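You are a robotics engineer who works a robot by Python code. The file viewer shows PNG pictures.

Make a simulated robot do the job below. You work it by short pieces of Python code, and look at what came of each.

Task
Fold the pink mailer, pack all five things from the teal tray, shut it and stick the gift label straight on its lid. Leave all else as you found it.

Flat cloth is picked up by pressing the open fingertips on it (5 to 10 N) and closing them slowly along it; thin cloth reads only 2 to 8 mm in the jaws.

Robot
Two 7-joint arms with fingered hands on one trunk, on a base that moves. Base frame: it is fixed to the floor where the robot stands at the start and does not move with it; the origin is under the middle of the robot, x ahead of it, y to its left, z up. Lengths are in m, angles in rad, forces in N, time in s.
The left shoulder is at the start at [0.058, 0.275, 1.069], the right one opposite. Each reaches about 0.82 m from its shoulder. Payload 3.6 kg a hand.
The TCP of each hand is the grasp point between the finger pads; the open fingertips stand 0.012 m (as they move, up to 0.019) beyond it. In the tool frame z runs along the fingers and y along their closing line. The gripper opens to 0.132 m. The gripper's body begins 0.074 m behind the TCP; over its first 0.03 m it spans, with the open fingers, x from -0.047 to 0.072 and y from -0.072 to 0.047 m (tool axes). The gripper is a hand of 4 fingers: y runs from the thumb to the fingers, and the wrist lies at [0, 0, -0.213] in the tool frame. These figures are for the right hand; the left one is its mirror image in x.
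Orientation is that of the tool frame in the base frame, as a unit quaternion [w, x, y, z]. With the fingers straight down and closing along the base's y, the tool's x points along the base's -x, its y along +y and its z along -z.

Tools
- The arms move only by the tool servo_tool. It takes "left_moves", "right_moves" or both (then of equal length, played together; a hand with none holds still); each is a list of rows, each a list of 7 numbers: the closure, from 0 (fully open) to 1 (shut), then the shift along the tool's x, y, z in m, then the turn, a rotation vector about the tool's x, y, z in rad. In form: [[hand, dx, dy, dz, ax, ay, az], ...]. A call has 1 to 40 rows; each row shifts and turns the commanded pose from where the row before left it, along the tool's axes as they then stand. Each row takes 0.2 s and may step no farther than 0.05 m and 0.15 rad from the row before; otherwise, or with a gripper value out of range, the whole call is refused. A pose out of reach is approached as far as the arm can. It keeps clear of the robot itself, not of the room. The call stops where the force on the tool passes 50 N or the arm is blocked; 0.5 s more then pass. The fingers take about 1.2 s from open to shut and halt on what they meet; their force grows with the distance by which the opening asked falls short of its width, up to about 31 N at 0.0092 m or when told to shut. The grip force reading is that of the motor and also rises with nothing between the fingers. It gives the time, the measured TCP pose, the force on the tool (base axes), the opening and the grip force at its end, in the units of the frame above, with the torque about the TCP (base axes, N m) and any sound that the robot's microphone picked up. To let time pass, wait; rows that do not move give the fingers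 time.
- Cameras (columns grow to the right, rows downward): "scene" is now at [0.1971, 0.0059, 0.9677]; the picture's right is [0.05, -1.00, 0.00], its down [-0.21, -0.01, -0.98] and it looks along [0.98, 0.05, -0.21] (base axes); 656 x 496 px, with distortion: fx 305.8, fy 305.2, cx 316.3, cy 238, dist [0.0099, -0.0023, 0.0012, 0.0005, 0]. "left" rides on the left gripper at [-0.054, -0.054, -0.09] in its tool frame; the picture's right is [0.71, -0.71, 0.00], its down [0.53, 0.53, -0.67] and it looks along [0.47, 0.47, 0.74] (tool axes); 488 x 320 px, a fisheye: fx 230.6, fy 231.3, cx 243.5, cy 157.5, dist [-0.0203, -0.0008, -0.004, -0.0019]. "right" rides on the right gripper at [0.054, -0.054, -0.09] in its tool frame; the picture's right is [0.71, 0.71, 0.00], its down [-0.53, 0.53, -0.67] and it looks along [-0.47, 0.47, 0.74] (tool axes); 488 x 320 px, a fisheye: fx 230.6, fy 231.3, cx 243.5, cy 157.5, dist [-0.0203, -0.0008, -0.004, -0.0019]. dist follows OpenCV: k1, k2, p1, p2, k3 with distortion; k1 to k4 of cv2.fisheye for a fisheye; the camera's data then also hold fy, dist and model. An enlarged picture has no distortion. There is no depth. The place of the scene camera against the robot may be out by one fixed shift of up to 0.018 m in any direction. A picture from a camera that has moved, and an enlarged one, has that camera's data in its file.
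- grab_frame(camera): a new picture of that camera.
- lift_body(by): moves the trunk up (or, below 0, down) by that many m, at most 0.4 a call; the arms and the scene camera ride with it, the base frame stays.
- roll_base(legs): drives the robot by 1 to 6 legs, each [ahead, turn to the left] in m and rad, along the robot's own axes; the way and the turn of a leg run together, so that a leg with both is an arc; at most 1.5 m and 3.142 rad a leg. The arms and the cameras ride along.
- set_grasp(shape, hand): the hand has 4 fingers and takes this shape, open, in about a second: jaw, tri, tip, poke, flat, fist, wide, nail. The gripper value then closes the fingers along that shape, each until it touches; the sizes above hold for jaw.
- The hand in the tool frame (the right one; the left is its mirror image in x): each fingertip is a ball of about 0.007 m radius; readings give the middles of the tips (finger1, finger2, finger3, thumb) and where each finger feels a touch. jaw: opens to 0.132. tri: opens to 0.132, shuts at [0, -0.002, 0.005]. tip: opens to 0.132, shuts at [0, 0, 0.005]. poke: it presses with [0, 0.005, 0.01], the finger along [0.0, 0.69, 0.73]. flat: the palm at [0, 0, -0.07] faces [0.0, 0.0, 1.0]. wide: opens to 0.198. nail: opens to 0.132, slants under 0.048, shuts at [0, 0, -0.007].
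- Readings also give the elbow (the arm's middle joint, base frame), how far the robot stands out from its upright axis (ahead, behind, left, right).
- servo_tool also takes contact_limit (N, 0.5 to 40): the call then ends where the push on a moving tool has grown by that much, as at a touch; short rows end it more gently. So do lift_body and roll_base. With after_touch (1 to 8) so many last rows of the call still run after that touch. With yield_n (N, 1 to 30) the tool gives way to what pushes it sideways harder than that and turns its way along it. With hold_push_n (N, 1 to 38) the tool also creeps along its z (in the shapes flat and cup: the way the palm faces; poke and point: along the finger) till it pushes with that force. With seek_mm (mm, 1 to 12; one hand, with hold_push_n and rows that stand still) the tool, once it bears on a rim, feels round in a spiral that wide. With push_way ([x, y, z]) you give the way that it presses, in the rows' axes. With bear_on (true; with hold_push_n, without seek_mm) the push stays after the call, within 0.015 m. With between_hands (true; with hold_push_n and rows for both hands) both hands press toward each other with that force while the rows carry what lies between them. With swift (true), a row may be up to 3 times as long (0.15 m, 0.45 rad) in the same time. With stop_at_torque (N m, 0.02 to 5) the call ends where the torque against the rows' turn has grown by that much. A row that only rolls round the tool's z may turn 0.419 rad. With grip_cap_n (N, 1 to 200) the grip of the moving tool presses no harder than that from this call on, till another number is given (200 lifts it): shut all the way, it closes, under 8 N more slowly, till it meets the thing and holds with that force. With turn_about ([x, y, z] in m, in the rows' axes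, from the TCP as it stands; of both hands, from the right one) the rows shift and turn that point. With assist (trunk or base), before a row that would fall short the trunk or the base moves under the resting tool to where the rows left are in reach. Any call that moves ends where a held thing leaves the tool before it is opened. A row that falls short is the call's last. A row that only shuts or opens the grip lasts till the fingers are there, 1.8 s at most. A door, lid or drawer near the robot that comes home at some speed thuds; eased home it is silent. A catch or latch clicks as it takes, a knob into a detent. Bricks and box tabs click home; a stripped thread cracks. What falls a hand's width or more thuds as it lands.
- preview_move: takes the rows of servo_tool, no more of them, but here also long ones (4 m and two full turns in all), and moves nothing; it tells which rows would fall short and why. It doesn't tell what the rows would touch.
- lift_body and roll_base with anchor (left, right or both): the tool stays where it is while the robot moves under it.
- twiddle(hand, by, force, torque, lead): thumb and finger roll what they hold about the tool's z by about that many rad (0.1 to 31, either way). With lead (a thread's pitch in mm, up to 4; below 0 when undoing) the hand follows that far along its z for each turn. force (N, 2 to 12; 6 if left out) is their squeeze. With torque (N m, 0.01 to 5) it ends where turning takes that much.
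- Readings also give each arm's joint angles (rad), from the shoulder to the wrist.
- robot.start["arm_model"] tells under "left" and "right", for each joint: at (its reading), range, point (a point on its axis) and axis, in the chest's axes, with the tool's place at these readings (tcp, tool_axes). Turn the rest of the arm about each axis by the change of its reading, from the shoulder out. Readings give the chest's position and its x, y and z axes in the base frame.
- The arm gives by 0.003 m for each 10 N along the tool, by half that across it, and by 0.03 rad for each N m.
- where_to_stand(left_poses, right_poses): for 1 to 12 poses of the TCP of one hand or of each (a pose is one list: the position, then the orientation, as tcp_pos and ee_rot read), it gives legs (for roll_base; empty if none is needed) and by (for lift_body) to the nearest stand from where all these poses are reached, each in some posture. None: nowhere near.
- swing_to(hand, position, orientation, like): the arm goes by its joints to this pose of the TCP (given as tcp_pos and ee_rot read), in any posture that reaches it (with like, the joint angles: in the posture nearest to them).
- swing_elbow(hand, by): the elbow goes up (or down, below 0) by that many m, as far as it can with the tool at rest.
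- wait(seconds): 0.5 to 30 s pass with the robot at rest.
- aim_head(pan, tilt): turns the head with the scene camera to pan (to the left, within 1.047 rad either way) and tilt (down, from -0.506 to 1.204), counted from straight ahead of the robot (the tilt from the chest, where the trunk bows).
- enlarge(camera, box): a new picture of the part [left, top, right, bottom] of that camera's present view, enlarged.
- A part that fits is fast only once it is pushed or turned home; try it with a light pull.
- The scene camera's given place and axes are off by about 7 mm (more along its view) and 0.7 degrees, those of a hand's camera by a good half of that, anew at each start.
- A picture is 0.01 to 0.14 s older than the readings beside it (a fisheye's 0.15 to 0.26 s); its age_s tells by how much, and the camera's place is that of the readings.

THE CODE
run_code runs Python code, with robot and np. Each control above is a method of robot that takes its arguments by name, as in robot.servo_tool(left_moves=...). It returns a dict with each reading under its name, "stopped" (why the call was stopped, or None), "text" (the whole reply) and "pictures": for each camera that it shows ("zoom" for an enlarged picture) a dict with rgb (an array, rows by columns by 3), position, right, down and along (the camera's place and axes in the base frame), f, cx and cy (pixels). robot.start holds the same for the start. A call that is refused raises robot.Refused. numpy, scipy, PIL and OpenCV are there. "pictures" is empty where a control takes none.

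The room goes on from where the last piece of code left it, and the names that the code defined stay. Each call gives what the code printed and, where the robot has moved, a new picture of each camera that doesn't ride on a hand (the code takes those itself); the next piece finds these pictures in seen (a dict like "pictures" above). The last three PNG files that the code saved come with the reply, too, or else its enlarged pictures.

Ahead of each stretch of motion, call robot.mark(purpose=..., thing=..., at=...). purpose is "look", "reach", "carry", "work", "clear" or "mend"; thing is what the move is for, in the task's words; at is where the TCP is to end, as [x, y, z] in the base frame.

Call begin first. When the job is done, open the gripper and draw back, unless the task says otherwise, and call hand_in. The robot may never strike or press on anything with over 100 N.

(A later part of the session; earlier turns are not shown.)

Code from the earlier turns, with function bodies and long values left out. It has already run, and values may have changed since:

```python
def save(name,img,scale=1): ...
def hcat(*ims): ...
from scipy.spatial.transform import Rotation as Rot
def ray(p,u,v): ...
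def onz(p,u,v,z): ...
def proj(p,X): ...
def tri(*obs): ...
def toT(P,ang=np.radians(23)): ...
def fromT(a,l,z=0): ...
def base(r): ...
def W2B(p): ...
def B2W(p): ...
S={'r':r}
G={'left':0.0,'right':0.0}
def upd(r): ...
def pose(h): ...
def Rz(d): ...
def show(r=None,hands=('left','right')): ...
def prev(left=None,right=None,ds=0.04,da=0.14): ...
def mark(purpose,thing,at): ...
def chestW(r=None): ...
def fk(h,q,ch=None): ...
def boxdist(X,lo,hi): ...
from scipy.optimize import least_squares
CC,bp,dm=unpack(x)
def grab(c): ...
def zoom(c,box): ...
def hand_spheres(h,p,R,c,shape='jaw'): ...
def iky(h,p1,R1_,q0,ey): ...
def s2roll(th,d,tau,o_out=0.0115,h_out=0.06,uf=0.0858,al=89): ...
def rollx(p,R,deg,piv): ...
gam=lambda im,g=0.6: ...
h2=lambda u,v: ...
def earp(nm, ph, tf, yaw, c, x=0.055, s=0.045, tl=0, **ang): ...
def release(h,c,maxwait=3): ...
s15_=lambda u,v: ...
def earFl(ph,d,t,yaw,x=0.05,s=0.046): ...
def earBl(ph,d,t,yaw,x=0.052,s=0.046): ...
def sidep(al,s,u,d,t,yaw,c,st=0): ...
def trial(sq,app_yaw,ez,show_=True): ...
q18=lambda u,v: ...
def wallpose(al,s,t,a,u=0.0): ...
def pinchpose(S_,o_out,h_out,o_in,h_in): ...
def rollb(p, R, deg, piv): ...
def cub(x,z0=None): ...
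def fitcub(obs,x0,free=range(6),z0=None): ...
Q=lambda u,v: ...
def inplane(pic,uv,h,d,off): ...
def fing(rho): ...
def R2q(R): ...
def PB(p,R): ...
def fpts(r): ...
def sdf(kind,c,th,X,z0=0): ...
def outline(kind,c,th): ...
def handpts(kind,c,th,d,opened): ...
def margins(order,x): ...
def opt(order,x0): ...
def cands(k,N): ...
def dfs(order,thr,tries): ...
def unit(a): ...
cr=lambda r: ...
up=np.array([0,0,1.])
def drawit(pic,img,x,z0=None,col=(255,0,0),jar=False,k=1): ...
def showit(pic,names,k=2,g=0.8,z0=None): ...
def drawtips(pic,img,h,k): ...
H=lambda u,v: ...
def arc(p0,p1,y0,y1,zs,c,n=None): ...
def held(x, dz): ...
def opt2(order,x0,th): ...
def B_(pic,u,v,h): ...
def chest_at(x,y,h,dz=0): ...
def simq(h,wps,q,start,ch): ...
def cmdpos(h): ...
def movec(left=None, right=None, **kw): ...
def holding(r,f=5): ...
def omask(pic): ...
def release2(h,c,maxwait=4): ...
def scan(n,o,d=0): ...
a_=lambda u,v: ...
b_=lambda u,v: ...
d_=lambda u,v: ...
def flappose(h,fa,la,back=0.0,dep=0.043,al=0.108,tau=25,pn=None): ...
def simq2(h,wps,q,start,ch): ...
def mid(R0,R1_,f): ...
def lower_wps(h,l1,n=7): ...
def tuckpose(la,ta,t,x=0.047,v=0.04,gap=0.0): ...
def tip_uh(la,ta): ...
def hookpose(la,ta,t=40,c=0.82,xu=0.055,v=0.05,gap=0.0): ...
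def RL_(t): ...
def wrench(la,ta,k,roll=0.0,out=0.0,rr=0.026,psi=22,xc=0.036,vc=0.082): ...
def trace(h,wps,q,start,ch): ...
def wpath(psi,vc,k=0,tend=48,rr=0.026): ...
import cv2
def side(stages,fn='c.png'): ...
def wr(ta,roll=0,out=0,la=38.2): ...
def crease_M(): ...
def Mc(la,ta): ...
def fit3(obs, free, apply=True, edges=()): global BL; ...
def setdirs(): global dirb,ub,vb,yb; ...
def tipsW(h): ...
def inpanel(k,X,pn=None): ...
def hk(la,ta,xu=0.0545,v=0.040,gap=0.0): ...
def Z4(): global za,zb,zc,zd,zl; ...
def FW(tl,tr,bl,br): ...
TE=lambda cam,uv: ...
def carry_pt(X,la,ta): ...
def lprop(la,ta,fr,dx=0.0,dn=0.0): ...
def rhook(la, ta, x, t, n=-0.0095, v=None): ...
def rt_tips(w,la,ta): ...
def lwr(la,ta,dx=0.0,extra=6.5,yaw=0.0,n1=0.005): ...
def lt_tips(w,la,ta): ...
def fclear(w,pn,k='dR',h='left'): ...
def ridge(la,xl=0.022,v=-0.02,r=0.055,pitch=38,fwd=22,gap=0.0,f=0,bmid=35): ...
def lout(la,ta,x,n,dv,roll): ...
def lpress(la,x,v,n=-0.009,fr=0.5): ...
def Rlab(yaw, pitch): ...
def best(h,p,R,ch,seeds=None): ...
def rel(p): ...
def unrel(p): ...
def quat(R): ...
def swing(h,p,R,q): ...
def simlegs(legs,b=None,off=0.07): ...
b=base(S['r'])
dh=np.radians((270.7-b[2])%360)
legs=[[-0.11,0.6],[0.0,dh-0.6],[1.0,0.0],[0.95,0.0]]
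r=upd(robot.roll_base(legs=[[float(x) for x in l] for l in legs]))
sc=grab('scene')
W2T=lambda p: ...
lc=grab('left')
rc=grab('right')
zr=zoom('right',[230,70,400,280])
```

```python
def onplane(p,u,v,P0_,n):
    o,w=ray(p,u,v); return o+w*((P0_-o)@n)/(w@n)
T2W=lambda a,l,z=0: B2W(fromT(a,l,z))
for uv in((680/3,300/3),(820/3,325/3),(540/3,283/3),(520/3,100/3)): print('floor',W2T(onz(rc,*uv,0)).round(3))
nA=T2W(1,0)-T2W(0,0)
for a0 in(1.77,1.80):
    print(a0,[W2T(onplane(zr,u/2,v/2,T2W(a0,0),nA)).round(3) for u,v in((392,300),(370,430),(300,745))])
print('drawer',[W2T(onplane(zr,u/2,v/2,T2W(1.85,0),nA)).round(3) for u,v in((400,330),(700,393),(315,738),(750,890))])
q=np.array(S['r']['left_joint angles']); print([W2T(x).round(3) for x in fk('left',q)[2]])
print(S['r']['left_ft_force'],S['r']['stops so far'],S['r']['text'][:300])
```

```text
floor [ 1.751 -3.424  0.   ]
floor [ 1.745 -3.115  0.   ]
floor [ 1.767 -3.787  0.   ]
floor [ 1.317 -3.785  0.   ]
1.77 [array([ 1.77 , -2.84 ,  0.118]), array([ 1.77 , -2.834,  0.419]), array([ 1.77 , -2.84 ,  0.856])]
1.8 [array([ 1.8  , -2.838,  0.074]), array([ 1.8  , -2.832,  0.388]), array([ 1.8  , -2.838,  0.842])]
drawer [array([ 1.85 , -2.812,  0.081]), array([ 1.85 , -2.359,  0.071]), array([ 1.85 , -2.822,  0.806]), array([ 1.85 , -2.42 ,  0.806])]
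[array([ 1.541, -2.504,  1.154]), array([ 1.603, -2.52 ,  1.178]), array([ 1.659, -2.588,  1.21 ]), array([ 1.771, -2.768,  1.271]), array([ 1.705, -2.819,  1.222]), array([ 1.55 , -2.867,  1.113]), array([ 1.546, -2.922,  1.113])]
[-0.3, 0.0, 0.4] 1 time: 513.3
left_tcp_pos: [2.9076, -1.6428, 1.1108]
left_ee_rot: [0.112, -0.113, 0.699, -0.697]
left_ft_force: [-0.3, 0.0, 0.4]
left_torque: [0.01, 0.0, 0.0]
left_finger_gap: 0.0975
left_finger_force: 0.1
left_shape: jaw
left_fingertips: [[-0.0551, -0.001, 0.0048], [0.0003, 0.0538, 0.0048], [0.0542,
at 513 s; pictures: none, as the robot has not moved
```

```python
def bodypts():
    b=base(S['r']); Rb=Rz(b[2]); out=[]
    for h in('left','right'):
        pts=fk(h,np.array(S['r'][h+'_joint angles']))[2]; X=np.vstack([np.linspace(pts[1],pts[3],5),np.linspace(pts[3],pts[5],5),np.linspace(pts[5],pose(h)[0],4)])
        for x in X: t=W2T(x); out.append([*(Rb.T@np.array([t[0]-b[0],t[1]-b[1],0]))[:2],t[2],0.07])
    for x in np.linspace(-.257,.257,7):
        for y in(-.22,.22): out.append([x,y,0.1,0])
    for y in np.linspace(-.22,.22,5):
        for x in(-.257,.257): out.append([x,y,0.1,0])
    return np.array(out)
ROOM={'pier':([1.75,-4,0],[3,-2.83,3]),'counter':([1.82,-2.83,0],[3,0,0.92]),'island':([0.05,-2.74,0],[0.75,-0.97,0.905]),'table':([0,-0.95,0],[0.75,0,0.82]),'endwall':([-3,-5,0],[3,-3.78,3]),'cab':([-3,-4,0],[-1.54,0,3]),'wall':([-3,0.03,0],[3,1,3]),'card':([0.05,-0.51,0.8],[0.25,-0.06,1.09])}
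def routecheck(legs,b=None,extra=None):
    P=bodypts(); b=base(S['r']) if b is None else b
    if extra is not None: P=np.vstack([P,extra])
    for d,t in legs:
        st=simlegs([[d/12,t/12]]*12,b); m={}
        for s in st:
            X=np.c_[P[:,:2]@Rz(s[2])[:2,:2].T+s[:2],P[:,2]]
            for k,(lo,hi) in ROOM.items(): m[k]=min(m.get(k,9),(boxdist(X,lo,hi)-P[:,3]).min())
        b=st[-1]; print(np.round([d,t],2),b,{k:round(float(v),3) for k,v in m.items() if v<0.25})
legs=[[-0.10,0.0],[-0.2,-0.5],[0.55,-0.1],[0.6,-1.04]]
routecheck(legs)
```

```text
[-0.1  0. ] [  1.318  -2.391 -86.   ] {'pier': -0.012, 'counter': 0.246}
[-0.2 -0.5] [   1.388   -2.202 -114.6  ] {'pier': 0.078, 'counter': 0.125}
[ 0.55 -0.1 ] [   1.141   -2.693 -120.3  ] {'pier': 0.101, 'counter': 0.143, 'island': 0.096}
[ 0.6  -1.04] [   0.679   -3.039 -179.9  ] {'island': 0.046, 'endwall': 0.219}
at 513 s; pictures: none, as the robot has not moved
```

```python
for legs in([[-0.27,-0.38],[0.80,-0.0],[0.6,-1.26]],[[-0.27,-0.36],[0.78,-0.05],[0.62,-1.23]],[[-0.3,-0.38],[0.86,0.0],[0.58,-1.26]]):
    routecheck(legs); print()
```

```text
[-0.27 -0.38] [   1.384   -2.227 -107.7  ] {'pier': -0.005, 'counter': 0.148}
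[ 0.8 -0. ] [   1.141   -2.989 -107.7  ] {'pier': 0.04, 'counter': 0.168, 'island': 0.223, 'endwall': 0.097}
[ 0.6  -1.26] [   0.737   -3.387 -179.9  ] {'endwall': -0.07}

[-0.27 -0.36] [   1.38    -2.226 -106.6  ] {'pier': -0.005, 'counter': 0.156}
[ 0.78 -0.05] [   1.142   -2.969 -109.5  ] {'pier': 0.039, 'counter': 0.173, 'island': 0.223, 'endwall': 0.118}
[ 0.62 -1.23] [   0.714   -3.371 -180.   ] {'island': 0.242, 'endwall': -0.07}

[-0.3  -0.38] [   1.387   -2.198 -107.7  ] {'pier': -0.004, 'counter': 0.145}
[0.86 0.  ] [   1.126   -3.017 -107.7  ] {'pier': 0.047, 'counter': 0.167, 'island': 0.219, 'endwall': 0.069}
[ 0.58 -1.26] [   0.737   -3.404 -179.9  ] {'island': 0.247, 'endwall': -0.07}
at 513 s; pictures: none, as the robot has not moved
```

```python
P_=bodypts()
def minclear(legs,b=None,skip0=True,P=None):
    P=P_ if P is None else P; b=base(S['r']) if b is None else b; m={}
    for i,(d,t) in enumerate(legs):
        st=simlegs([[d/8,t/8]]*8,b)
        for j,s in enumerate(st):
            if skip0 and i==0: continue
            X=np.c_[P[:,:2]@Rz(s[2])[:2,:2].T+s[:2],P[:,2]]
            for k,(lo,hi) in ROOM.items(): m[k]=min(m.get(k,9),(boxdist(X,lo,hi)-P[:,3]).min())
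        b=st[-1]
    return min(m.values()),b
res=[]
h0=np.radians(base(S['r'])[2])
for t1 in(-0.42,-0.48,-0.54):
    for d2 in(0.5,0.58,0.66):
        for t2 in(0,-0.08):
            for d3 in(0.55,0.7):
                L=[[-0.30,t1],[d2,t2],[d3,-np.pi-h0-t1-t2]]; m,b=minclear(L); res.append((m,L,b))
res.sort(key=lambda x:-x[0])
for m,L,b in res[:4]: print(round(m,3),np.round(L,2).tolist(),b)
routecheck(res[0][1])
```

```text
0.083 [[-0.3, -0.54], [0.66, -0.08], [0.55, -1.02]] [   0.678   -3.104 -180.   ]
0.083 [[-0.3, -0.54], [0.66, -0.08], [0.7, -1.02]] [   0.553   -3.174 -180.   ]
0.082 [[-0.3, -0.54], [0.58, 0.0], [0.55, -1.1]] [   0.752   -3.061 -180.   ]
0.082 [[-0.3, -0.54], [0.58, 0.0], [0.7, -1.1]] [   0.631   -3.135 -180.   ]
[-0.3  -0.54] [   1.421   -2.208 -116.9  ] {'pier': -0.005, 'counter': 0.087}
[ 0.66 -0.08] [   1.104   -2.787 -121.5  ] {'pier': 0.086, 'counter': 0.111, 'island': 0.108}
[ 0.55 -1.02] [   0.678   -3.104 -180.   ] {'island': 0.094, 'endwall': 0.152}
at 513 s; pictures: none, as the robot has not moved
```

```python
def roll(legs):
    print('plan',simlegs(legs)[-1]); r=upd(robot.roll_base(legs=[[float(x) for x in l] for l in legs])); print(r['stopped'],r['time'],base(r),r['stands out']); return r
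mark('mend','gift label',[0.76,0.012,0.93])
r=roll([[-0.30,-0.50]])
if not r['stopped']:
    b=base(r); h0=np.radians(b[2]); res=[]
    for d2 in(0.5,0.56,0.62,0.68):
        for t2 in(0.05,0,-0.06,-0.12,-0.18):
            for d3 in(0.55,0.7):
                L=[[d2,t2],[d3,-np.pi-h0-t2]]; m,e=minclear(L,skip0=False); res.append((m,L,e))
    res.sort(key=lambda x:-x[0]); L=res[0][1]; routecheck(L)
    if res[0][0]>0.07:
        mark('reach','gift label',[0.76,0.012,0.93]); r=roll(L)
```

```text
plan [   1.413   -2.205 -114.6  ]
None 515.9 [   1.3806   -2.2107 -114.2149] [0.623, 0.259, 0.499, 0.575]
[ 0.62 -0.06] [   1.113   -2.77  -117.7  ] {'pier': 0.097, 'counter': 0.153, 'island': 0.118}
[ 0.55 -1.09] [   0.703   -3.103 -180.   ] {'island': 0.101, 'endwall': 0.153}
plan [   0.703   -3.103 -180.   ]
None 522.9 [   0.6526   -3.0733 -181.0218] [0.621, 0.261, 0.498, 0.576]
at 523 s; pictures: scene
```

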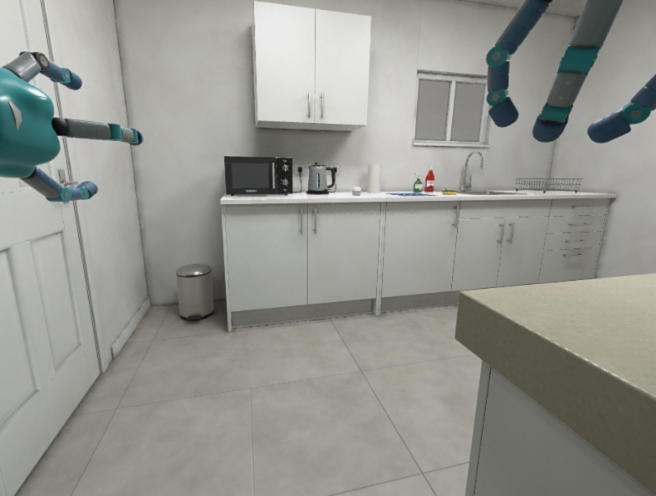

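```python
simlegs.__defaults__=(None,0.0)
h0=np.radians(base(S['r'])[2]%360)
L=[[0.90,0.04],[0.80,np.radians(89)-h0-0.04]]; routecheck(L)
if minclear(L,skip0=False)[0]>0.08: r=roll(L)
```

```text
[0.9  0.04] [  -0.247   -3.075 -178.7  ] {'island': 0.108, 'endwall': 0.206}
[ 0.8  -1.61] [  -0.755   -2.57  -271.   ] {'island': 0.165, 'cab': 0.245}
plan [  -0.755   -2.57  -271.   ]
None 532.4 [-0.8141 -2.5938 88.7268] [0.622, 0.259, 0.497, 0.577]
at 532 s; pictures: scene
```

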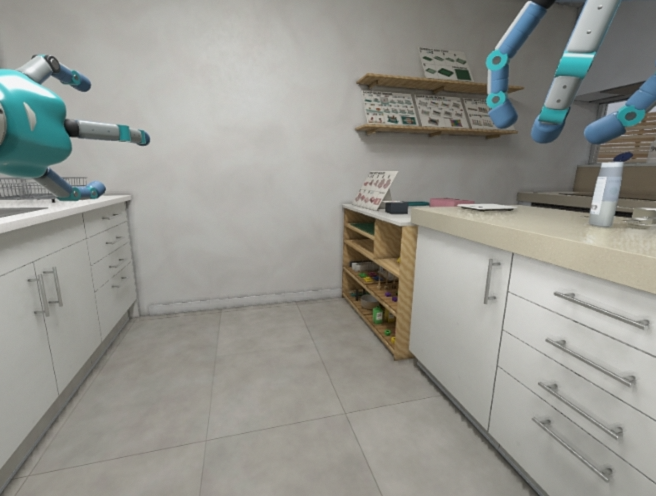

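```python
print(W2T([1.30,0.12,0]),W2T([0.679,0.026,0.904]))
b=base(S['r']); h0=np.radians(b[2])
L=[[0.80,0.0],[0.78,0.0],[0.37,np.radians(-4)-h0]]; routecheck(L)
r=roll(L[:2])
b=base(r); h0=np.radians(b[2]); tg=np.array([-0.55,-0.70]); dv=tg-b[:2]
dt=np.radians(-4)-h0; k=np.sinc(dt/2/np.pi)
Mx=np.c_[[np.cos(h0),np.sin(h0)],k*np.array([np.cos(h0+dt/2),np.sin(h0+dt/2)])]; s1,s2=np.linalg.solve(Mx,dv); print(s1,s2)
L=([[s1/1.03,0]] if s1>0.04 else [])+[[s2/1.03,dt]]; routecheck(L)
if not r['stopped'] and 0.1<s2<0.7 and s1>-0.08: r=roll(L)
```

```text
[-0.55 -0.69  0.  ] [ 0.071 -0.596  0.904]
[0.8 0. ] [-0.796 -1.794 88.7  ] {'cab': 0.242}
[0.78 0.  ] [-0.778 -1.014 88.7  ] {}
[ 0.37 -1.62] [-0.533 -0.791 -4.   ] {'island': 0.213, 'table': 0.22, 'card': 0.018}
plan [-0.779 -1.014 88.7  ]
None 540.4 [-0.7854 -1.0289 89.2424] [0.62, 0.259, 0.497, 0.577]
0.11372934199671944 0.355797851654443
[0.11 0.  ] [-0.784 -0.919 89.2  ] {}
[ 0.35 -1.63] [-0.557 -0.71  -4.   ] {'island': 0.233, 'table': 0.221, 'wall': 0.175, 'card': -0.019}
plan [-0.557 -0.71  -4.   ]
None 546.3 [-0.5595 -0.6497 -3.0611] [0.62, 0.26, 0.498, 0.576]
at 546 s; pictures: scene
```

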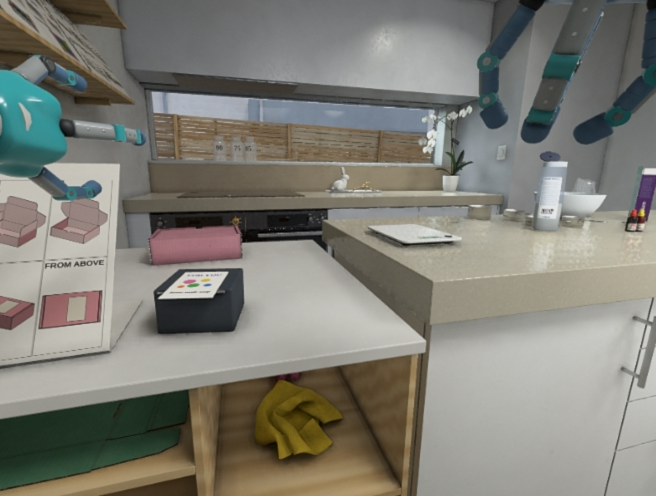

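```python
show(S['r'],('left',))
sc=grab('scene'); lc=grab('left')
zlab=zoom('scene',[145,255,255,340]); zcard=zoom('scene',[10,250,130,345])
save('a.png',hcat(zlab['rgb'],zcard['rgb']),1.3); save('b.png',lc['rgb'],2.5)
LB=np.array([(0.685,0.063,0.904),(0.673,-0.011,0.904),(0.558,0.007,0.904),(0.573,0.082,0.904)])
print(proj(zlab,LB).round(0)*1.3, proj(lc,LB).round(0)*2.5)
```

```text
t 546.3 stopped: None
left p [ 0.7049 -0.0503  1.1115] z [-0.98  0.21 -0.  ] y [ 0.  0. -1.] F [-0.7 -0.9 -0.6] gap 0.0975 gf 0.0 elb [ 0.98 -0.33  1.27] q [ 1.81  0.96 -1.95  2.07 -0.12 -1.26 -0.95]
  > stops so far: 1
  > cut short: leg 2
[[458.9 325. ]
 [ 26.  338. ]
 [250.9 131.3]
 [592.8 127.4]] [[482.5 632.5]
 [365.  587.5]
 [405.  420. ]
 [500.  477.5]]
at 546 s; pictures: a.png, b.png
```

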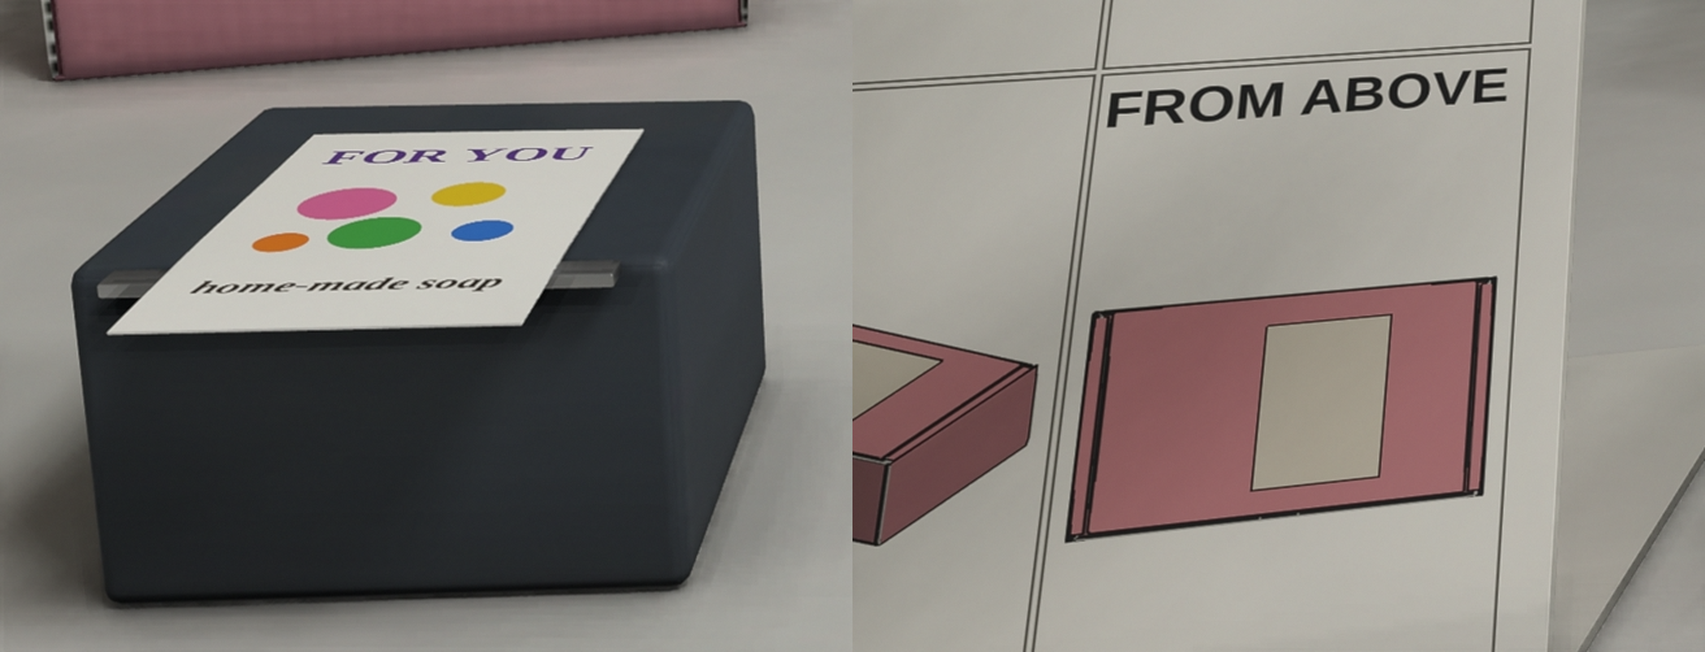

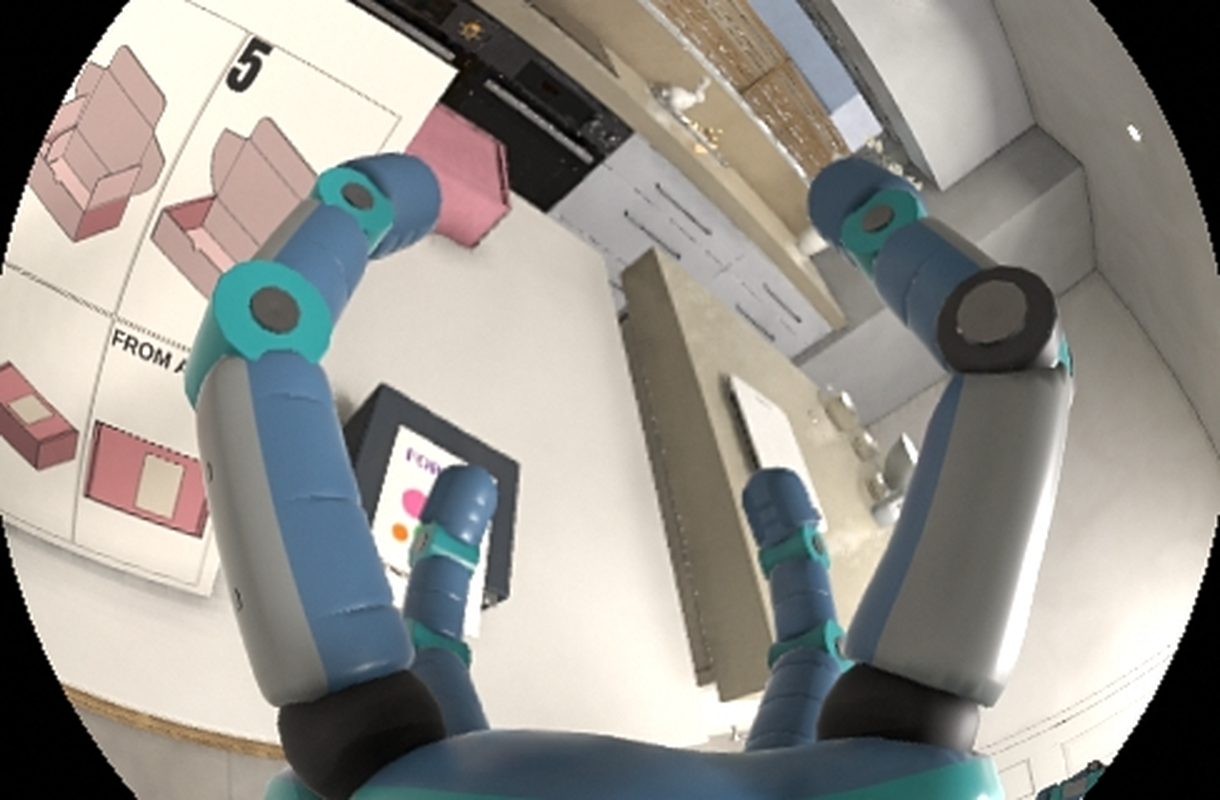

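```python
print([l for l in S['r']['text'].split('\n') if 'cut' in l or 'stop' in l])
src=np.float32([(1115,311),(1476,281),(1464,492),(1090,533)]); dst=np.float32([(-109.5,0),(109.5,0),(109.5,149),(-109.5,149)])
Hm=cv2.getPerspectiveTransform(src,dst)
print(cv2.perspectiveTransform(np.float32([[(1268,325),(1392,314),(1379,477),(1251,491),(1093,311),(1497,277),(1482,494),(1066,542),(1260,518),(1298,514)]]),Hm).round(1))
cs=[(524,325),(107,333),(314,134),(644,129)]
X1=tri((zlab,524/1.3,325/1.3),(lc,476/2.5,638/2.5)); X2=tri((zlab,314/1.3,134/1.3),(lc,399/2.5,425/2.5)); print(X1,X2)
for z in(0.900,0.904,0.908):
    C=np.array([onz(zlab,u/1.3,v/1.3,z) for u,v in cs]); print(z,C.round(4).tolist(),np.linalg.norm(C-np.roll(C,-1,0),axis=1).round(4))
zl=zoom('left',[120,150,220,270]); save('a.png',zl['rgb'],2)
```

```text
['stops so far: 1', 'cut short: leg 2']
[[[ -17.6   19. ]
  [  57.9   18.8]
  [  56.9  132.4]
  [ -19.   132.6]
  [-122.4   -1.3]
  [ 122.8   -1.7]
  [ 120.7  151.7]
  [-122.5  153.2]
  [ -12.3  151.4]
  [  10.   151.6]]]
(array([0.683 , 0.0696, 0.8976]), [0.0059, 0.0059]) (array([0.5514, 0.0138, 0.8957]), [0.0067, 0.0067])
0.9 [[0.6781, 0.0736, 0.9], [0.6639, -0.0002, 0.9], [0.55, 0.0189, 0.9], [0.5639, 0.0928, 0.9]] [0.0752 0.1155 0.0752 0.1158]
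0.904 [[0.688, 0.0745, 0.904], [0.6742, 0.0024, 0.904], [0.5629, 0.021, 0.904], [0.5764, 0.0932, 0.904]] [0.0734 0.1128 0.0735 0.1131]
0.908 [[0.6979, 0.0754, 0.908], [0.6844, 0.005, 0.908], [0.5758, 0.0232, 0.908], [0.589, 0.0937, 0.908]] [0.0717 0.1102 0.0717 0.1105]
at 546 s; pictures: a.png
```

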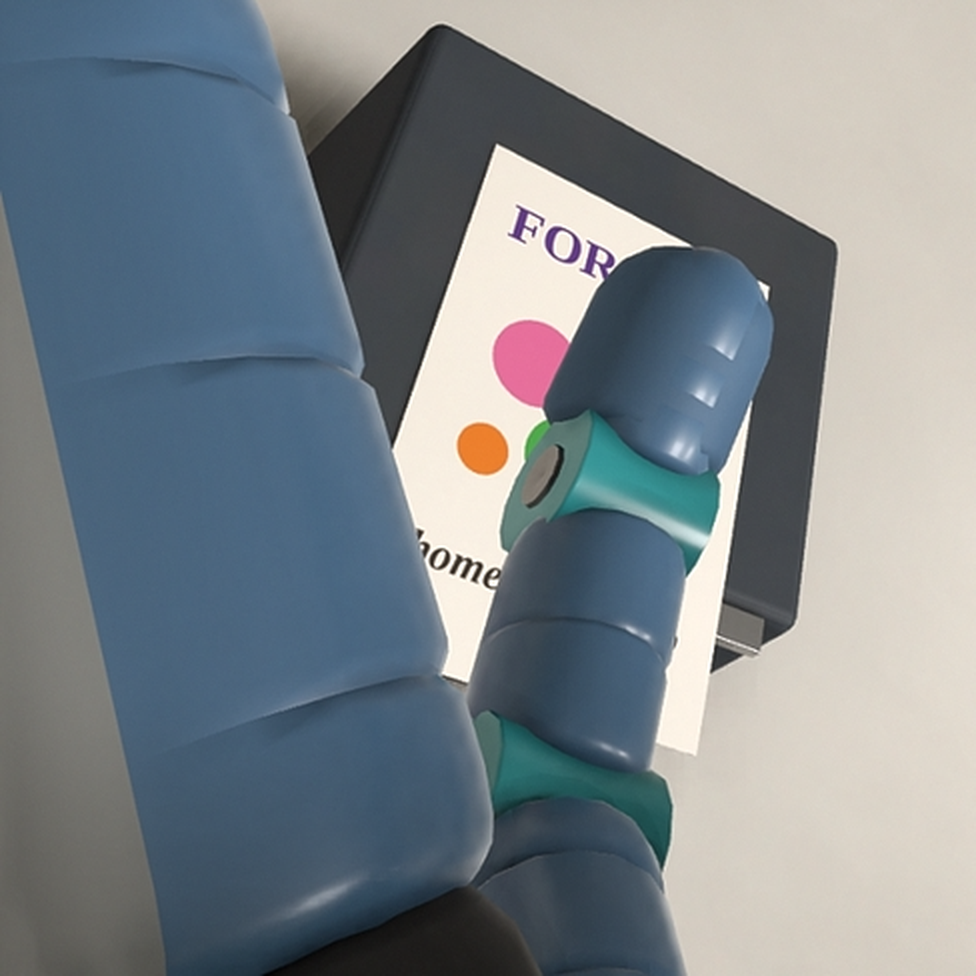

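```python
print({k:np.round(v,4) for k,v in CC.items()})
LW_,LL_=0.075,0.115
def labpts(x,loc):  # x: near-edge middle (3), yaw deg of near->far, pitch down deg, roll deg ; loc: (along, right)
    R=Rz(x[3])@Rot.from_euler('yx',[0,0]).as_matrix()@Rot.from_rotvec([0,np.radians(x[4]),0]).as_matrix()@Rot.from_rotvec([np.radians(x[5]),0,0]).as_matrix()
    loc=np.atleast_2d(loc); return np.c_[loc[:,0],-loc[:,1],0*loc[:,0]]@R.T+x[:3]
NR_,NL_,FL_,FR_=(0,LW_/2),(0,-LW_/2),(LL_,-LW_/2),(LL_,LW_/2)
def fitlab(obs,x0,flat=True,edges=()):
    def f(x):
        o=[]
        for cam,loc,uv in obs:
            c,w=ray(cam,*uv); d=labpts(x,loc)[0]-c; o+=list((d-w*(d@w))*1000)
        for cam,l1,l2,uv in edges:
            X1,X2=labpts(x,[l1,l2]); c,w=ray(cam,*uv); n=np.cross(w,X2-X1); o.append((X1-c)@n/np.linalg.norm(n)*1000)
        return np.r_[o,x[4:]*(10 if flat else 0.01)]
    so=least_squares(f,np.array(x0,float),x_scale=[.001]*3+[1]*3); print(so.x.round(4),'rms %.2f'%np.sqrt(np.mean(so.fun[:-2]**2))); return so.x
x0=[0.675,0.03,0.9,170,0,0]
oS=[(zlab,l,(u/1.3,v/1.3)) for l,(u,v) in zip((NR_,NL_,FL_,FR_),cs)]
oL=[(zl,FL_,(248,72)),(zl,FR_,(384,142)),(zl,NR_,(348,377))]; eL=[(zl,NL_,FL_,(196,226)),(zl,NL_,NR_,(226,340))]
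xS=fitlab(oS,x0); xL=fitlab(oL,x0,edges=eL)
```

```text
{'scene': array([ 0.0028, -0.0008,  0.003 , -0.0077,  0.0024, -0.0046,  0.0067,  0.0035, -0.0042]), 'left': array([ 0.0003, -0.0032,  0.0009, -0.0032, -0.004 , -0.0055]), 'right': array([-0.0028,  0.0014, -0.0058, -0.009 ,  0.0016, -0.0027])}
[  0.6699   0.0365   0.8997 170.2964  -0.0054   0.0056] rms 0.17
[  0.6814   0.024    0.902  170.7285  -0.0005  -0.0048] rms 0.24
at 546 s; pictures: none, as the robot has not moved
```

```python
ct=tri((sc,119,164),(lc,457/2.5,67/2.5)); cb=tri((sc,110,352),(lc,212/2.5,595/2.5)); print(ct,cb)
cb2=onz(lc,212/2.5,595/2.5,0.823); cb3=onz(sc,110,352,0.823); print(cb2,cb3)
xL0=xL.copy(); ax=unit(xL[3]); RG=Rlab(xL[3],0)
pG=xL[:3]+ax*(0.014-0.005); print('grasp',pG)
X,rad,N=hand_spheres('left',pG,RG,0.9,'tip'); e0,e1=cb[0],ct[0]
def segd(X,a,b):
    t=np.clip((X-a)@(b-a)/((b-a)@(b-a)),0,1); return np.linalg.norm(X-(a+t[:,None]*(b-a)),axis=1)
d=segd(X,e0,e1)-rad; print('card edge',N[d.argmin()],d.min().round(3),X[d.argmin()].round(3)); print([ (n,x.round(3)) for n,x in zip(N,X) if n.endswith('tip') or n=='cam'])
pl,Rl=pose('left'); ql=np.array(S['r']['left_joint angles']); ch=chestW()
Lw=[(pG-ax*0.075+up*0.10,mid(Rl,RG,0.6),0.55),(pG-ax*0.055+up*0.0,RG,0.62),(pG,RG,0.62)]
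q,t=simq2('left',Lw,ql,(pl,Rl),ch); print(t); print(fk('left',q,ch)[2].round(2))
```

```text
(array([ 0.4939, -0.0842,  1.0846]), [0.0035, 0.0035]) (array([ 0.672 , -0.0725,  0.8278]), [0.0077, 0.0077])
[ 0.6748 -0.0787  0.823 ] [ 0.6559 -0.071   0.823 ]
grasp [0.6725 0.0255 0.902 ]
card edge f1tip 0.029 [ 0.665 -0.071  0.902]
[('f1tip', array([ 0.665, -0.071,  0.902])), ('f2tip', array([0.668, 0.026, 0.888])), ('f3tip', array([0.696, 0.119, 0.902])), ('thtip', array([0.668, 0.026, 0.916])), ('cam', array([ 0.762, -0.05 ,  0.962])), ('cam', array([ 0.779, -0.037,  0.947]))]
y -0.31..-0.21 z 1.10..1.25 err 0.000 margin 0.43(j6) |j6|min 1.34 end [ 1.41  0.4  -2.01  1.42 -0.29 -1.34 -0.77]
[[ 1.28 -0.13  1.16]
 [ 1.25 -0.2   1.17]
 [ 1.16 -0.21  1.16]
 [ 0.95 -0.21  1.1 ]
 [ 0.91 -0.15  1.04]
 [ 0.88 -0.01  0.9 ]
 [ 0.83 -0.    0.9 ]]
at 546 s; pictures: none, as the robot has not moved
```

```python
mark('reach','gift label',pG)
r=upd(robot.set_grasp(shape='tip',hand='left')); G['left']=0.0; print(np.round(r['left_fingertips'],3),r['stopped'])
Lw=[(pG-ax*0.07+up*0.11,mid(Rl,RG,0.6),0.5,4),(pG-ax*0.058+up*0.02,RG,0.66,3),(pG-ax*0.05,RG,0.7,2)]
r=prev(left=Lw)
if 'every row is in reach' in r['text']:
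    r=movec(left=Lw); print(np.round(r['left_fingertips'],4))
    lc=grab('left'); sc=grab('scene'); im=lc['rgb'].copy()
    for x,col in((xL,(255,255,0)),(xS,(0,255,255))):
        cv2.polylines(im,[proj(lc,labpts(x,[NR_,NL_,FL_,FR_])).round().astype(np.int32)],True,col,1)
    save('a.png',im,3)
```

```text
[[-0.094  0.    -0.009]
 [-0.     0.072  0.007]
 [ 0.095  0.    -0.008]
 [ 0.    -0.074  0.005]] None
9 rows: every row is in reach
left fingertips at the last pose, as now bent (base frame): [[0.523, 0.151, 0.9], [0.558, 0.063, 0.828], [0.566, -0.033, 0.9], [0.557, 0.062, 0.973]]
t 549.5 stopped: None
left p [0.7234 0.0164 0.9027] z [-0.99  0.17 -0.01] y [ 0.01  0.   -1.  ] F [-0.4 -0.8  0.1] gap 0.0411 gf 0.1 elb [ 0.94 -0.22  1.11] q [ 1.41  0.47 -2.03  1.66 -0.32 -1.51 -0.8 ]
  > left joints allow a turn about the tool's z of: [2.618, -5.411]
  > stops so far: 1
[[-0.0948 -0.0009 -0.0087]
 [ 0.0003  0.0239  0.005 ]
 [ 0.093   0.0001 -0.007 ]
 [ 0.     -0.0278  0.0038]]
at 549 s; pictures: scene, a.png
```

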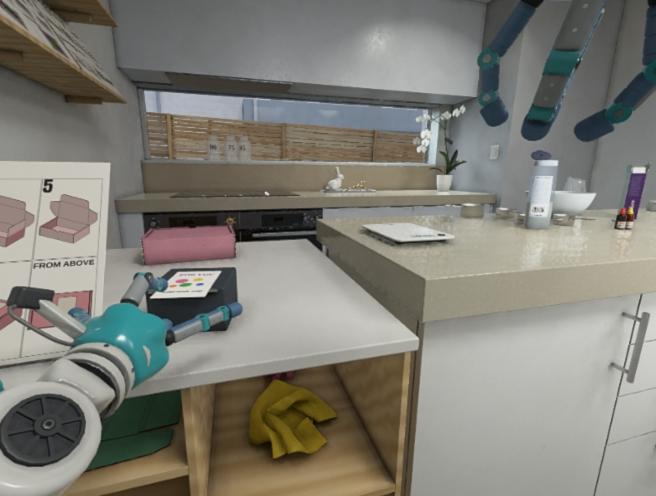

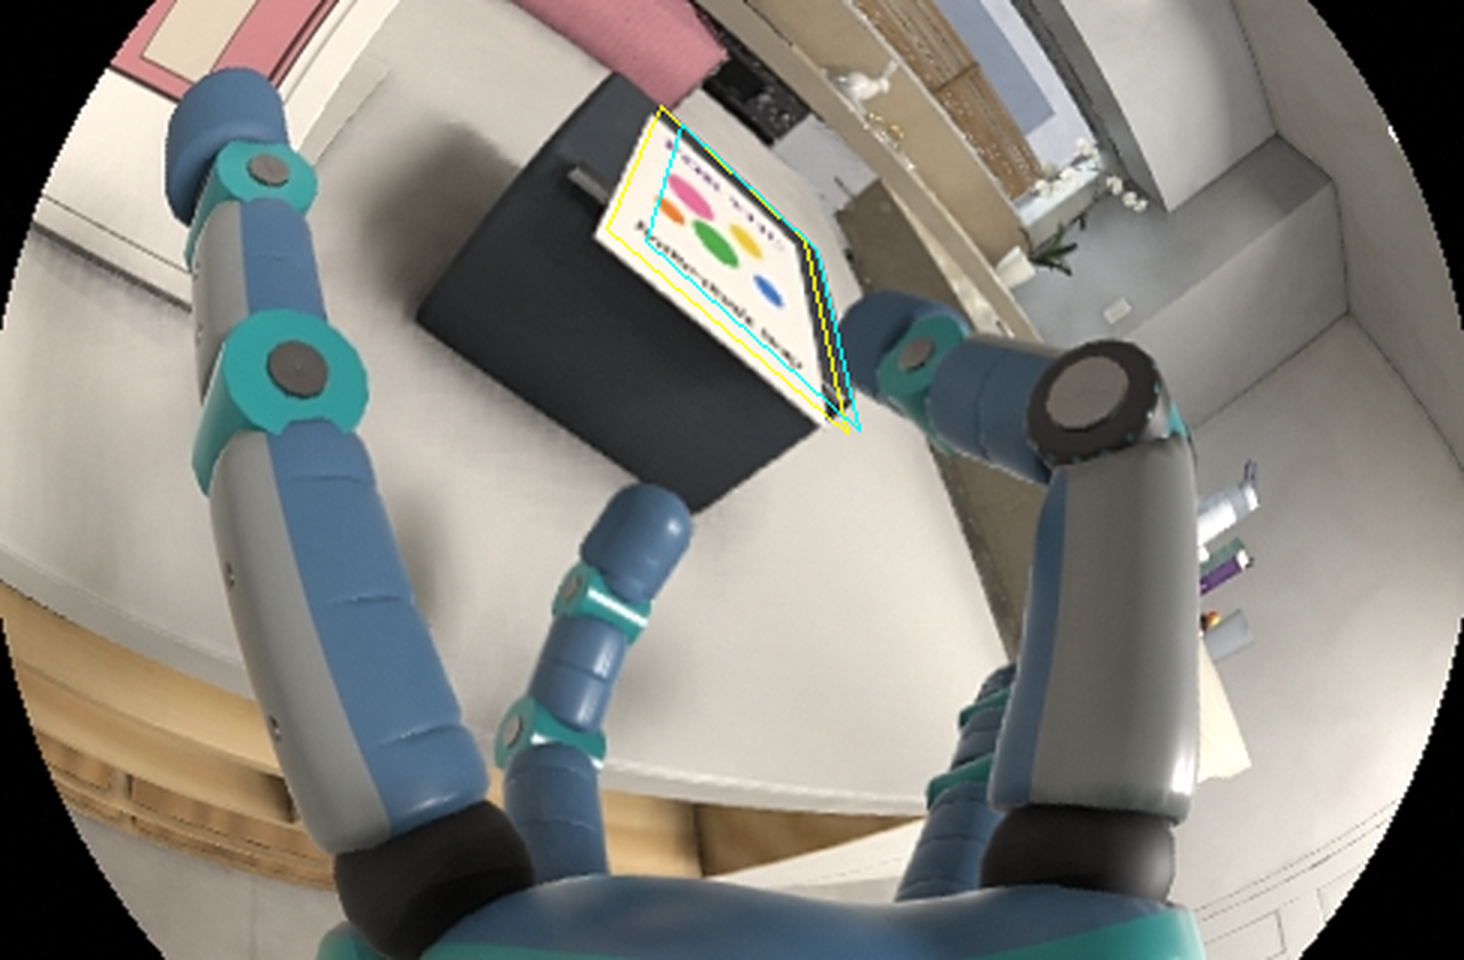

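```python
zl2=zoom('left',[175,20,305,160]); save('a.png',zl2['rgb'],2); print(base(S['r']),S['r']['chest position'],S['r']['head pan, tilt'])
def quadfit(p,thr=150,seed=None):
    # corners of the bright label by line fits to its outline
    g=p['rgb'].astype(np.float32); m=((g.min(2)>thr)).astype(np.uint8)
    n,lab,st,ce=cv2.connectedComponentsWithStats(m); k=lab[int(seed[1]),int(seed[0])]
    c=max(cv2.findContours((lab==k).astype(np.uint8),cv2.RETR_EXTERNAL,cv2.CHAIN_APPROX_NONE)[0],key=len)
    return cv2.approxPolyDP(cv2.convexHull(c),6,True)[:,0]
```

```text
[-0.5595 -0.6498 -3.0611] [0.0375, -0.2212, 1.1499] [-0.201, 0.202]
at 549 s; pictures: a.png
```

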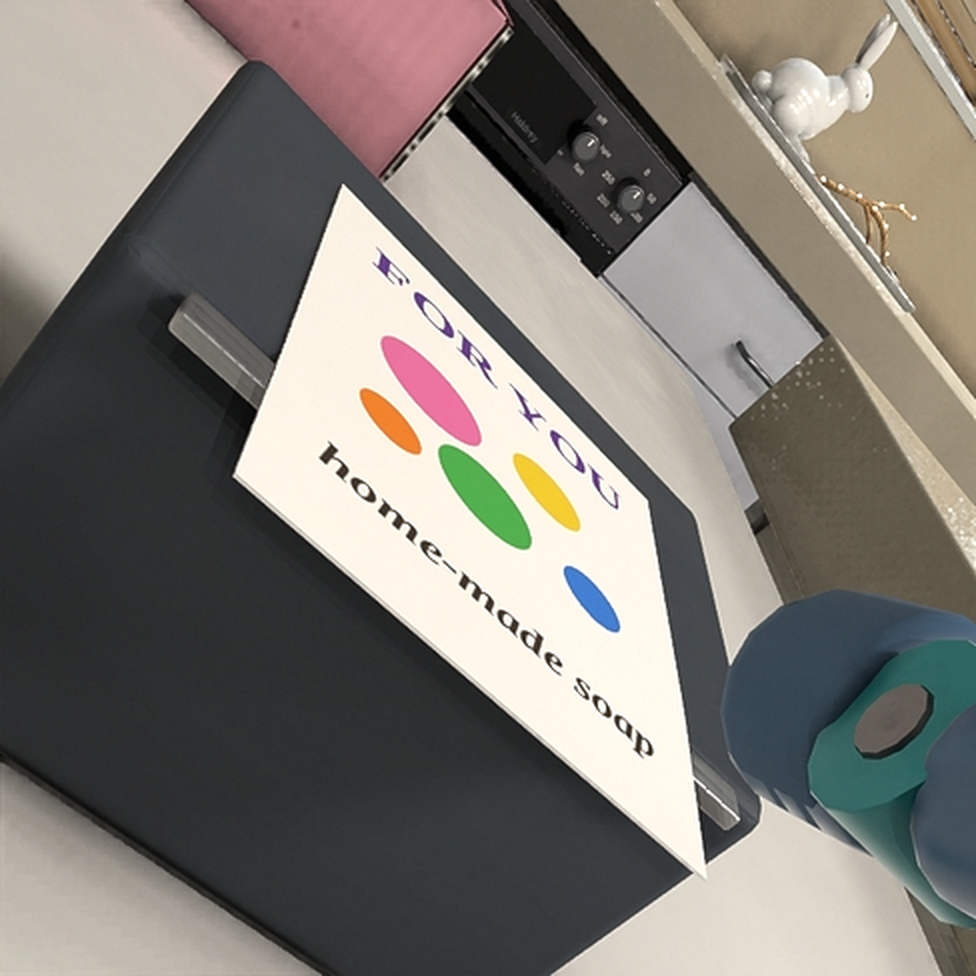

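```python
o2=[(zl2,NL_,(235/2,474/2)),(zl2,FL_,(343/2,184/2)),(zl2,FR_,(648/2,502/2)),(zl2,NR_,(707/2,877/2))]
x2=fitlab(o2,xL); x2f=fitlab(o2,xL,flat=False); xb=fitlab(o2+oL,xL)
Rl_=Rz(x2[3])
for uv in((168,327),(738,822),(188,293)): print('bar',((onz(zl2,uv[0]/2,uv[1]/2,x2[2]-0.001)-x2[:3])@Rl_).round(4))
pl,Rl=pose('left'); print('near mid in tool',((x2[:3]-pl)@Rl).round(4), 'tips',(tipsW('left')).round(4))
# check of the hand camera against the finger tips
im=lc['rgb'].copy()
for p in proj(lc,tipsW('left')): cv2.circle(im,tuple(int(round(v)) for v in p),2,(255,0,0),-1)
save('a.png',im,2.5)
```

```text
[  0.6762   0.0253   0.8967 170.3117   0.0022  -0.0051] rms 0.27
[  0.6762   0.0252   0.8967 170.259    0.0654  -0.3495] rms 0.23
[  0.6782   0.0253   0.8976 170.3624   0.0043  -0.0133] rms 0.73
bar [ 0.0191  0.0496 -0.001 ]
bar [ 0.0256 -0.05   -0.001 ]
bar [ 0.0309  0.0496 -0.001 ]
near mid in tool [0.0007 0.0058 0.048 ] tips [[ 0.7158 -0.0785  0.9034]
 [ 0.7187  0.0176  0.8788]
 [ 0.7462  0.1068  0.9029]
 [ 0.7195  0.017   0.9305]]
at 549 s; pictures: a.png
```

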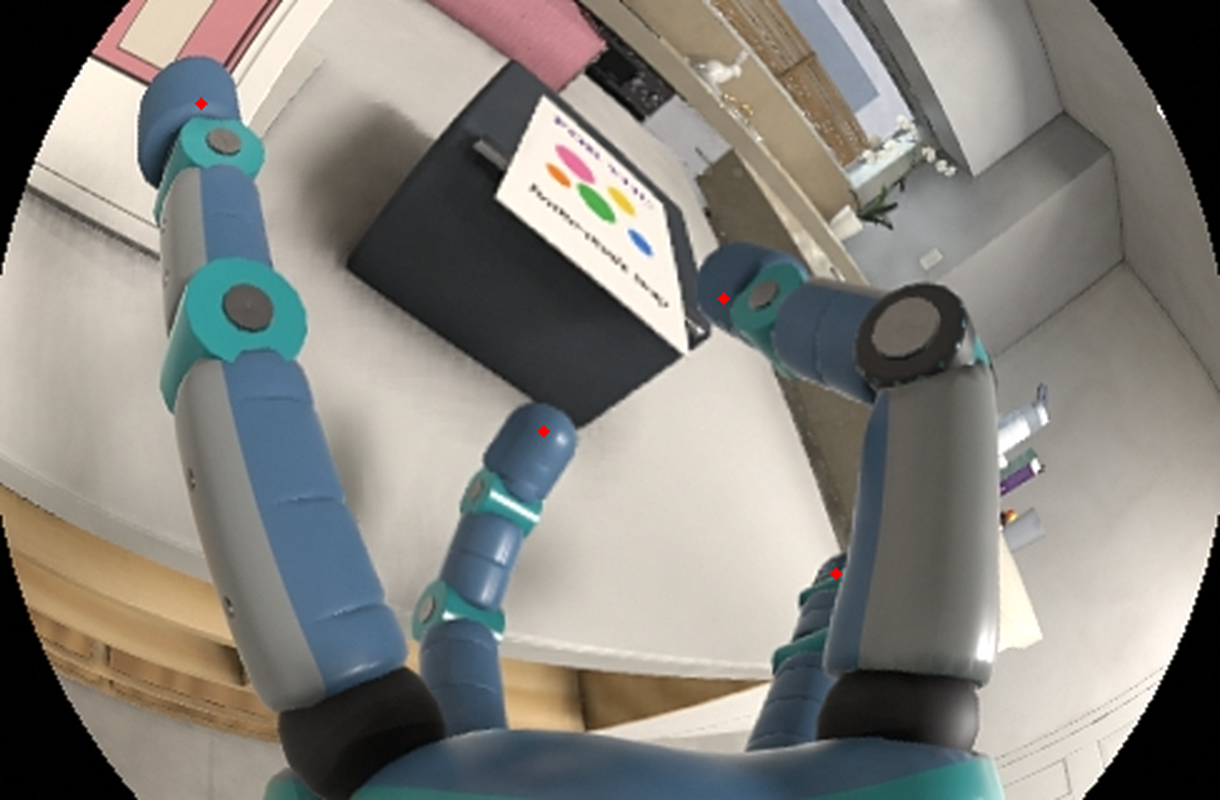

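```python
ax=unit(x2[3]); RG=Rlab(x2[3],0); pG=x2[:3]+ax*0.0065
Lw=[(pG-ax*0.02,RG,0.74,2),(pG,RG,0.78,3)]
r=prev(left=Lw)
if 'every row is in reach' in r['text']:
    mark('reach','gift label',pG)
    r=movec(left=Lw)
    lc=grab('left'); zl3=zoom('left',[170,40,330,220]); save('a.png',zl3['rgb'],2); print(np.round(r['left_fingertips'],4),((x2[:3]-pose('left')[0])@pose('left')[1]).round(4))
    print((proj(zl3,labpts(x2,[NR_,NL_,FL_,FR_]))*2).round(0))
```

```text
5 rows: every row is in reach
left fingertips at the last pose, as now bent (base frame): [[0.572, 0.166, 0.896], [0.607, 0.077, 0.872], [0.617, -0.016, 0.896], [0.607, 0.077, 0.924]]
t 551.0 stopped: None
left p [0.6701 0.0258 0.8968] z [-0.99  0.17  0.01] y [-0.01  0.   -1.  ] F [-0.6  0.5  0.1] gap 0.0271 gf 0.0 elb [ 0.94 -0.21  1.1 ] q [ 1.4   0.4  -2.02  1.41 -0.31 -1.34 -0.76]
  > left joints allow a turn about the tool's z of: [2.618, -5.061]
  > stops so far: 1
[[-0.0929 -0.0002 -0.0073]
 [ 0.0001  0.0208  0.0052]
 [ 0.0918 -0.0002 -0.0061]
 [-0.0002 -0.021   0.0058]] [ 0.0006  0.0001 -0.0061]
[[685. 845.]
 [169. 462.]
 [304.  89.]
 [595. 382.]]
at 551 s; pictures: scene, a.png
```

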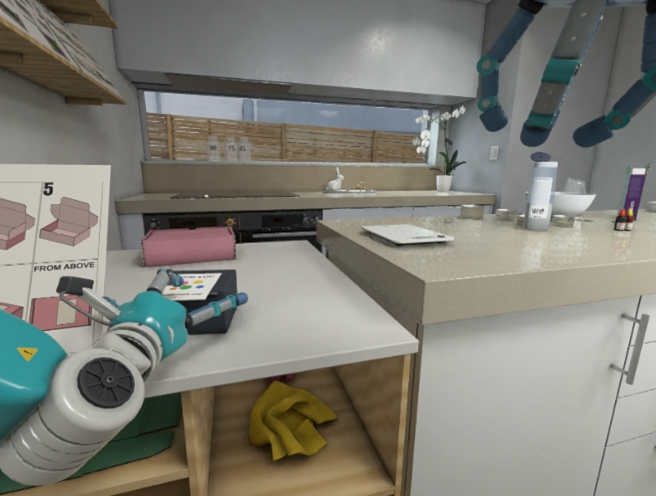

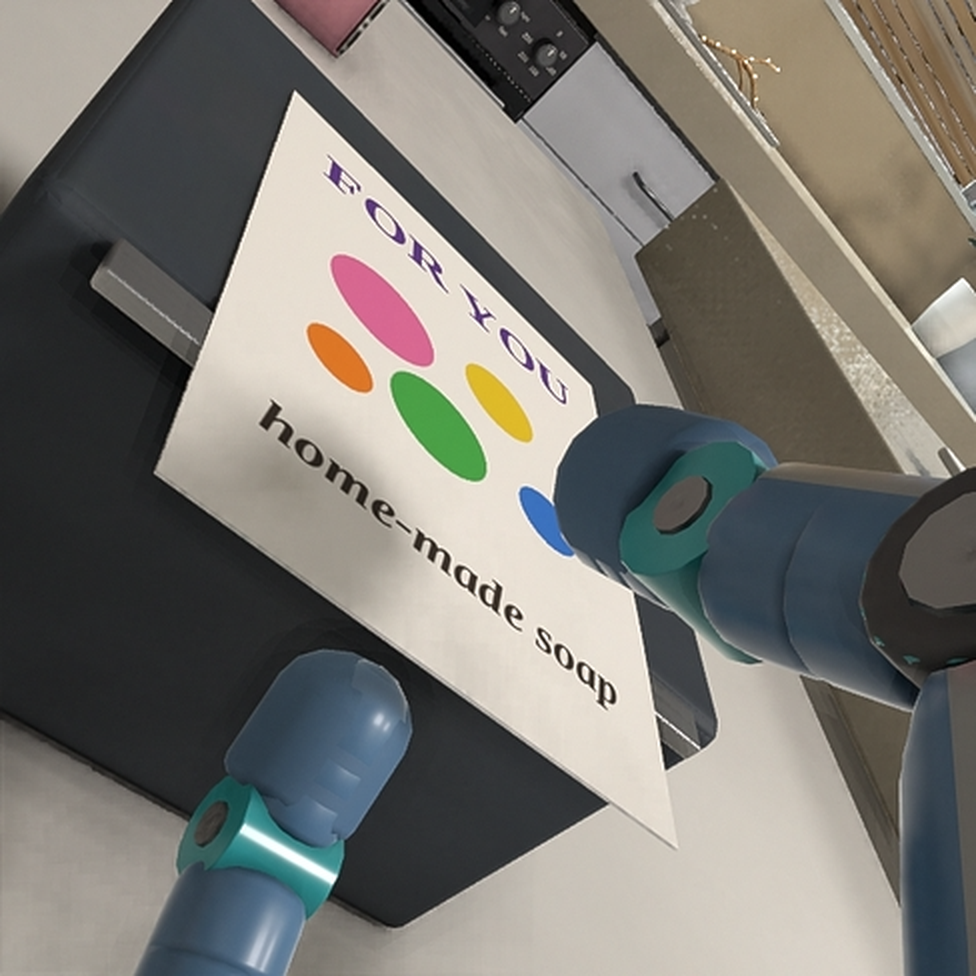

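```python
o3=[(zl3,NL_,(154/2,472/2)),(zl3,FL_,(294/2,90/2)),(zl3,FR_,(590/2,385/2)),(zl3,NR_,(678/2,848/2))]
x3=fitlab(o3,x2); print(((x3[:3]-pose('left')[0])@pose('left')[1]).round(4))
mark('work','gift label',pG)
r=upd(robot.servo_tool(left_moves=[[1.0,0,0,0,0,0,0]],grip_cap_n=10)); G['left']=1.0; show(r,('left',))
if r['left_finger_force']<6: r=upd(robot.wait(seconds=0.5)); show(r,('left',))
print(np.round(r['left_fingertips'],4))
zl4=zoom('left',[170,40,330,220]); save('a.png',zl4['rgb'],2)
```

```text
[  0.677    0.0246   0.8957 170.4994   0.0031  -0.0045] rms 0.20
[ 0.     0.001 -0.007]
t 552.5 stopped: None
left p [0.6695 0.0257 0.897 ] z [-0.99  0.17  0.01] y [-0.01  0.   -1.  ] F [-1.4  0.  -0.4] gap 0.0 gf 10.2 elb [ 0.94 -0.21  1.1 ] q [ 1.4   0.4  -2.02  1.41 -0.31 -1.34 -0.76]
  > left_touch: [-, [-0.0001, 0.0013, 0.005], -, [-0.0001, -0.0001, 0.0041]]
  > left joints allow a turn about the tool's z of: [2.618, -5.061]
  > stops so far: 1
[[-0.093  -0.0001 -0.0066]
 [-0.0009  0.0055  0.0049]
 [ 0.0916 -0.0003 -0.0053]
 [ 0.     -0.0037  0.0054]]
at 552 s; pictures: scene, a.png
```

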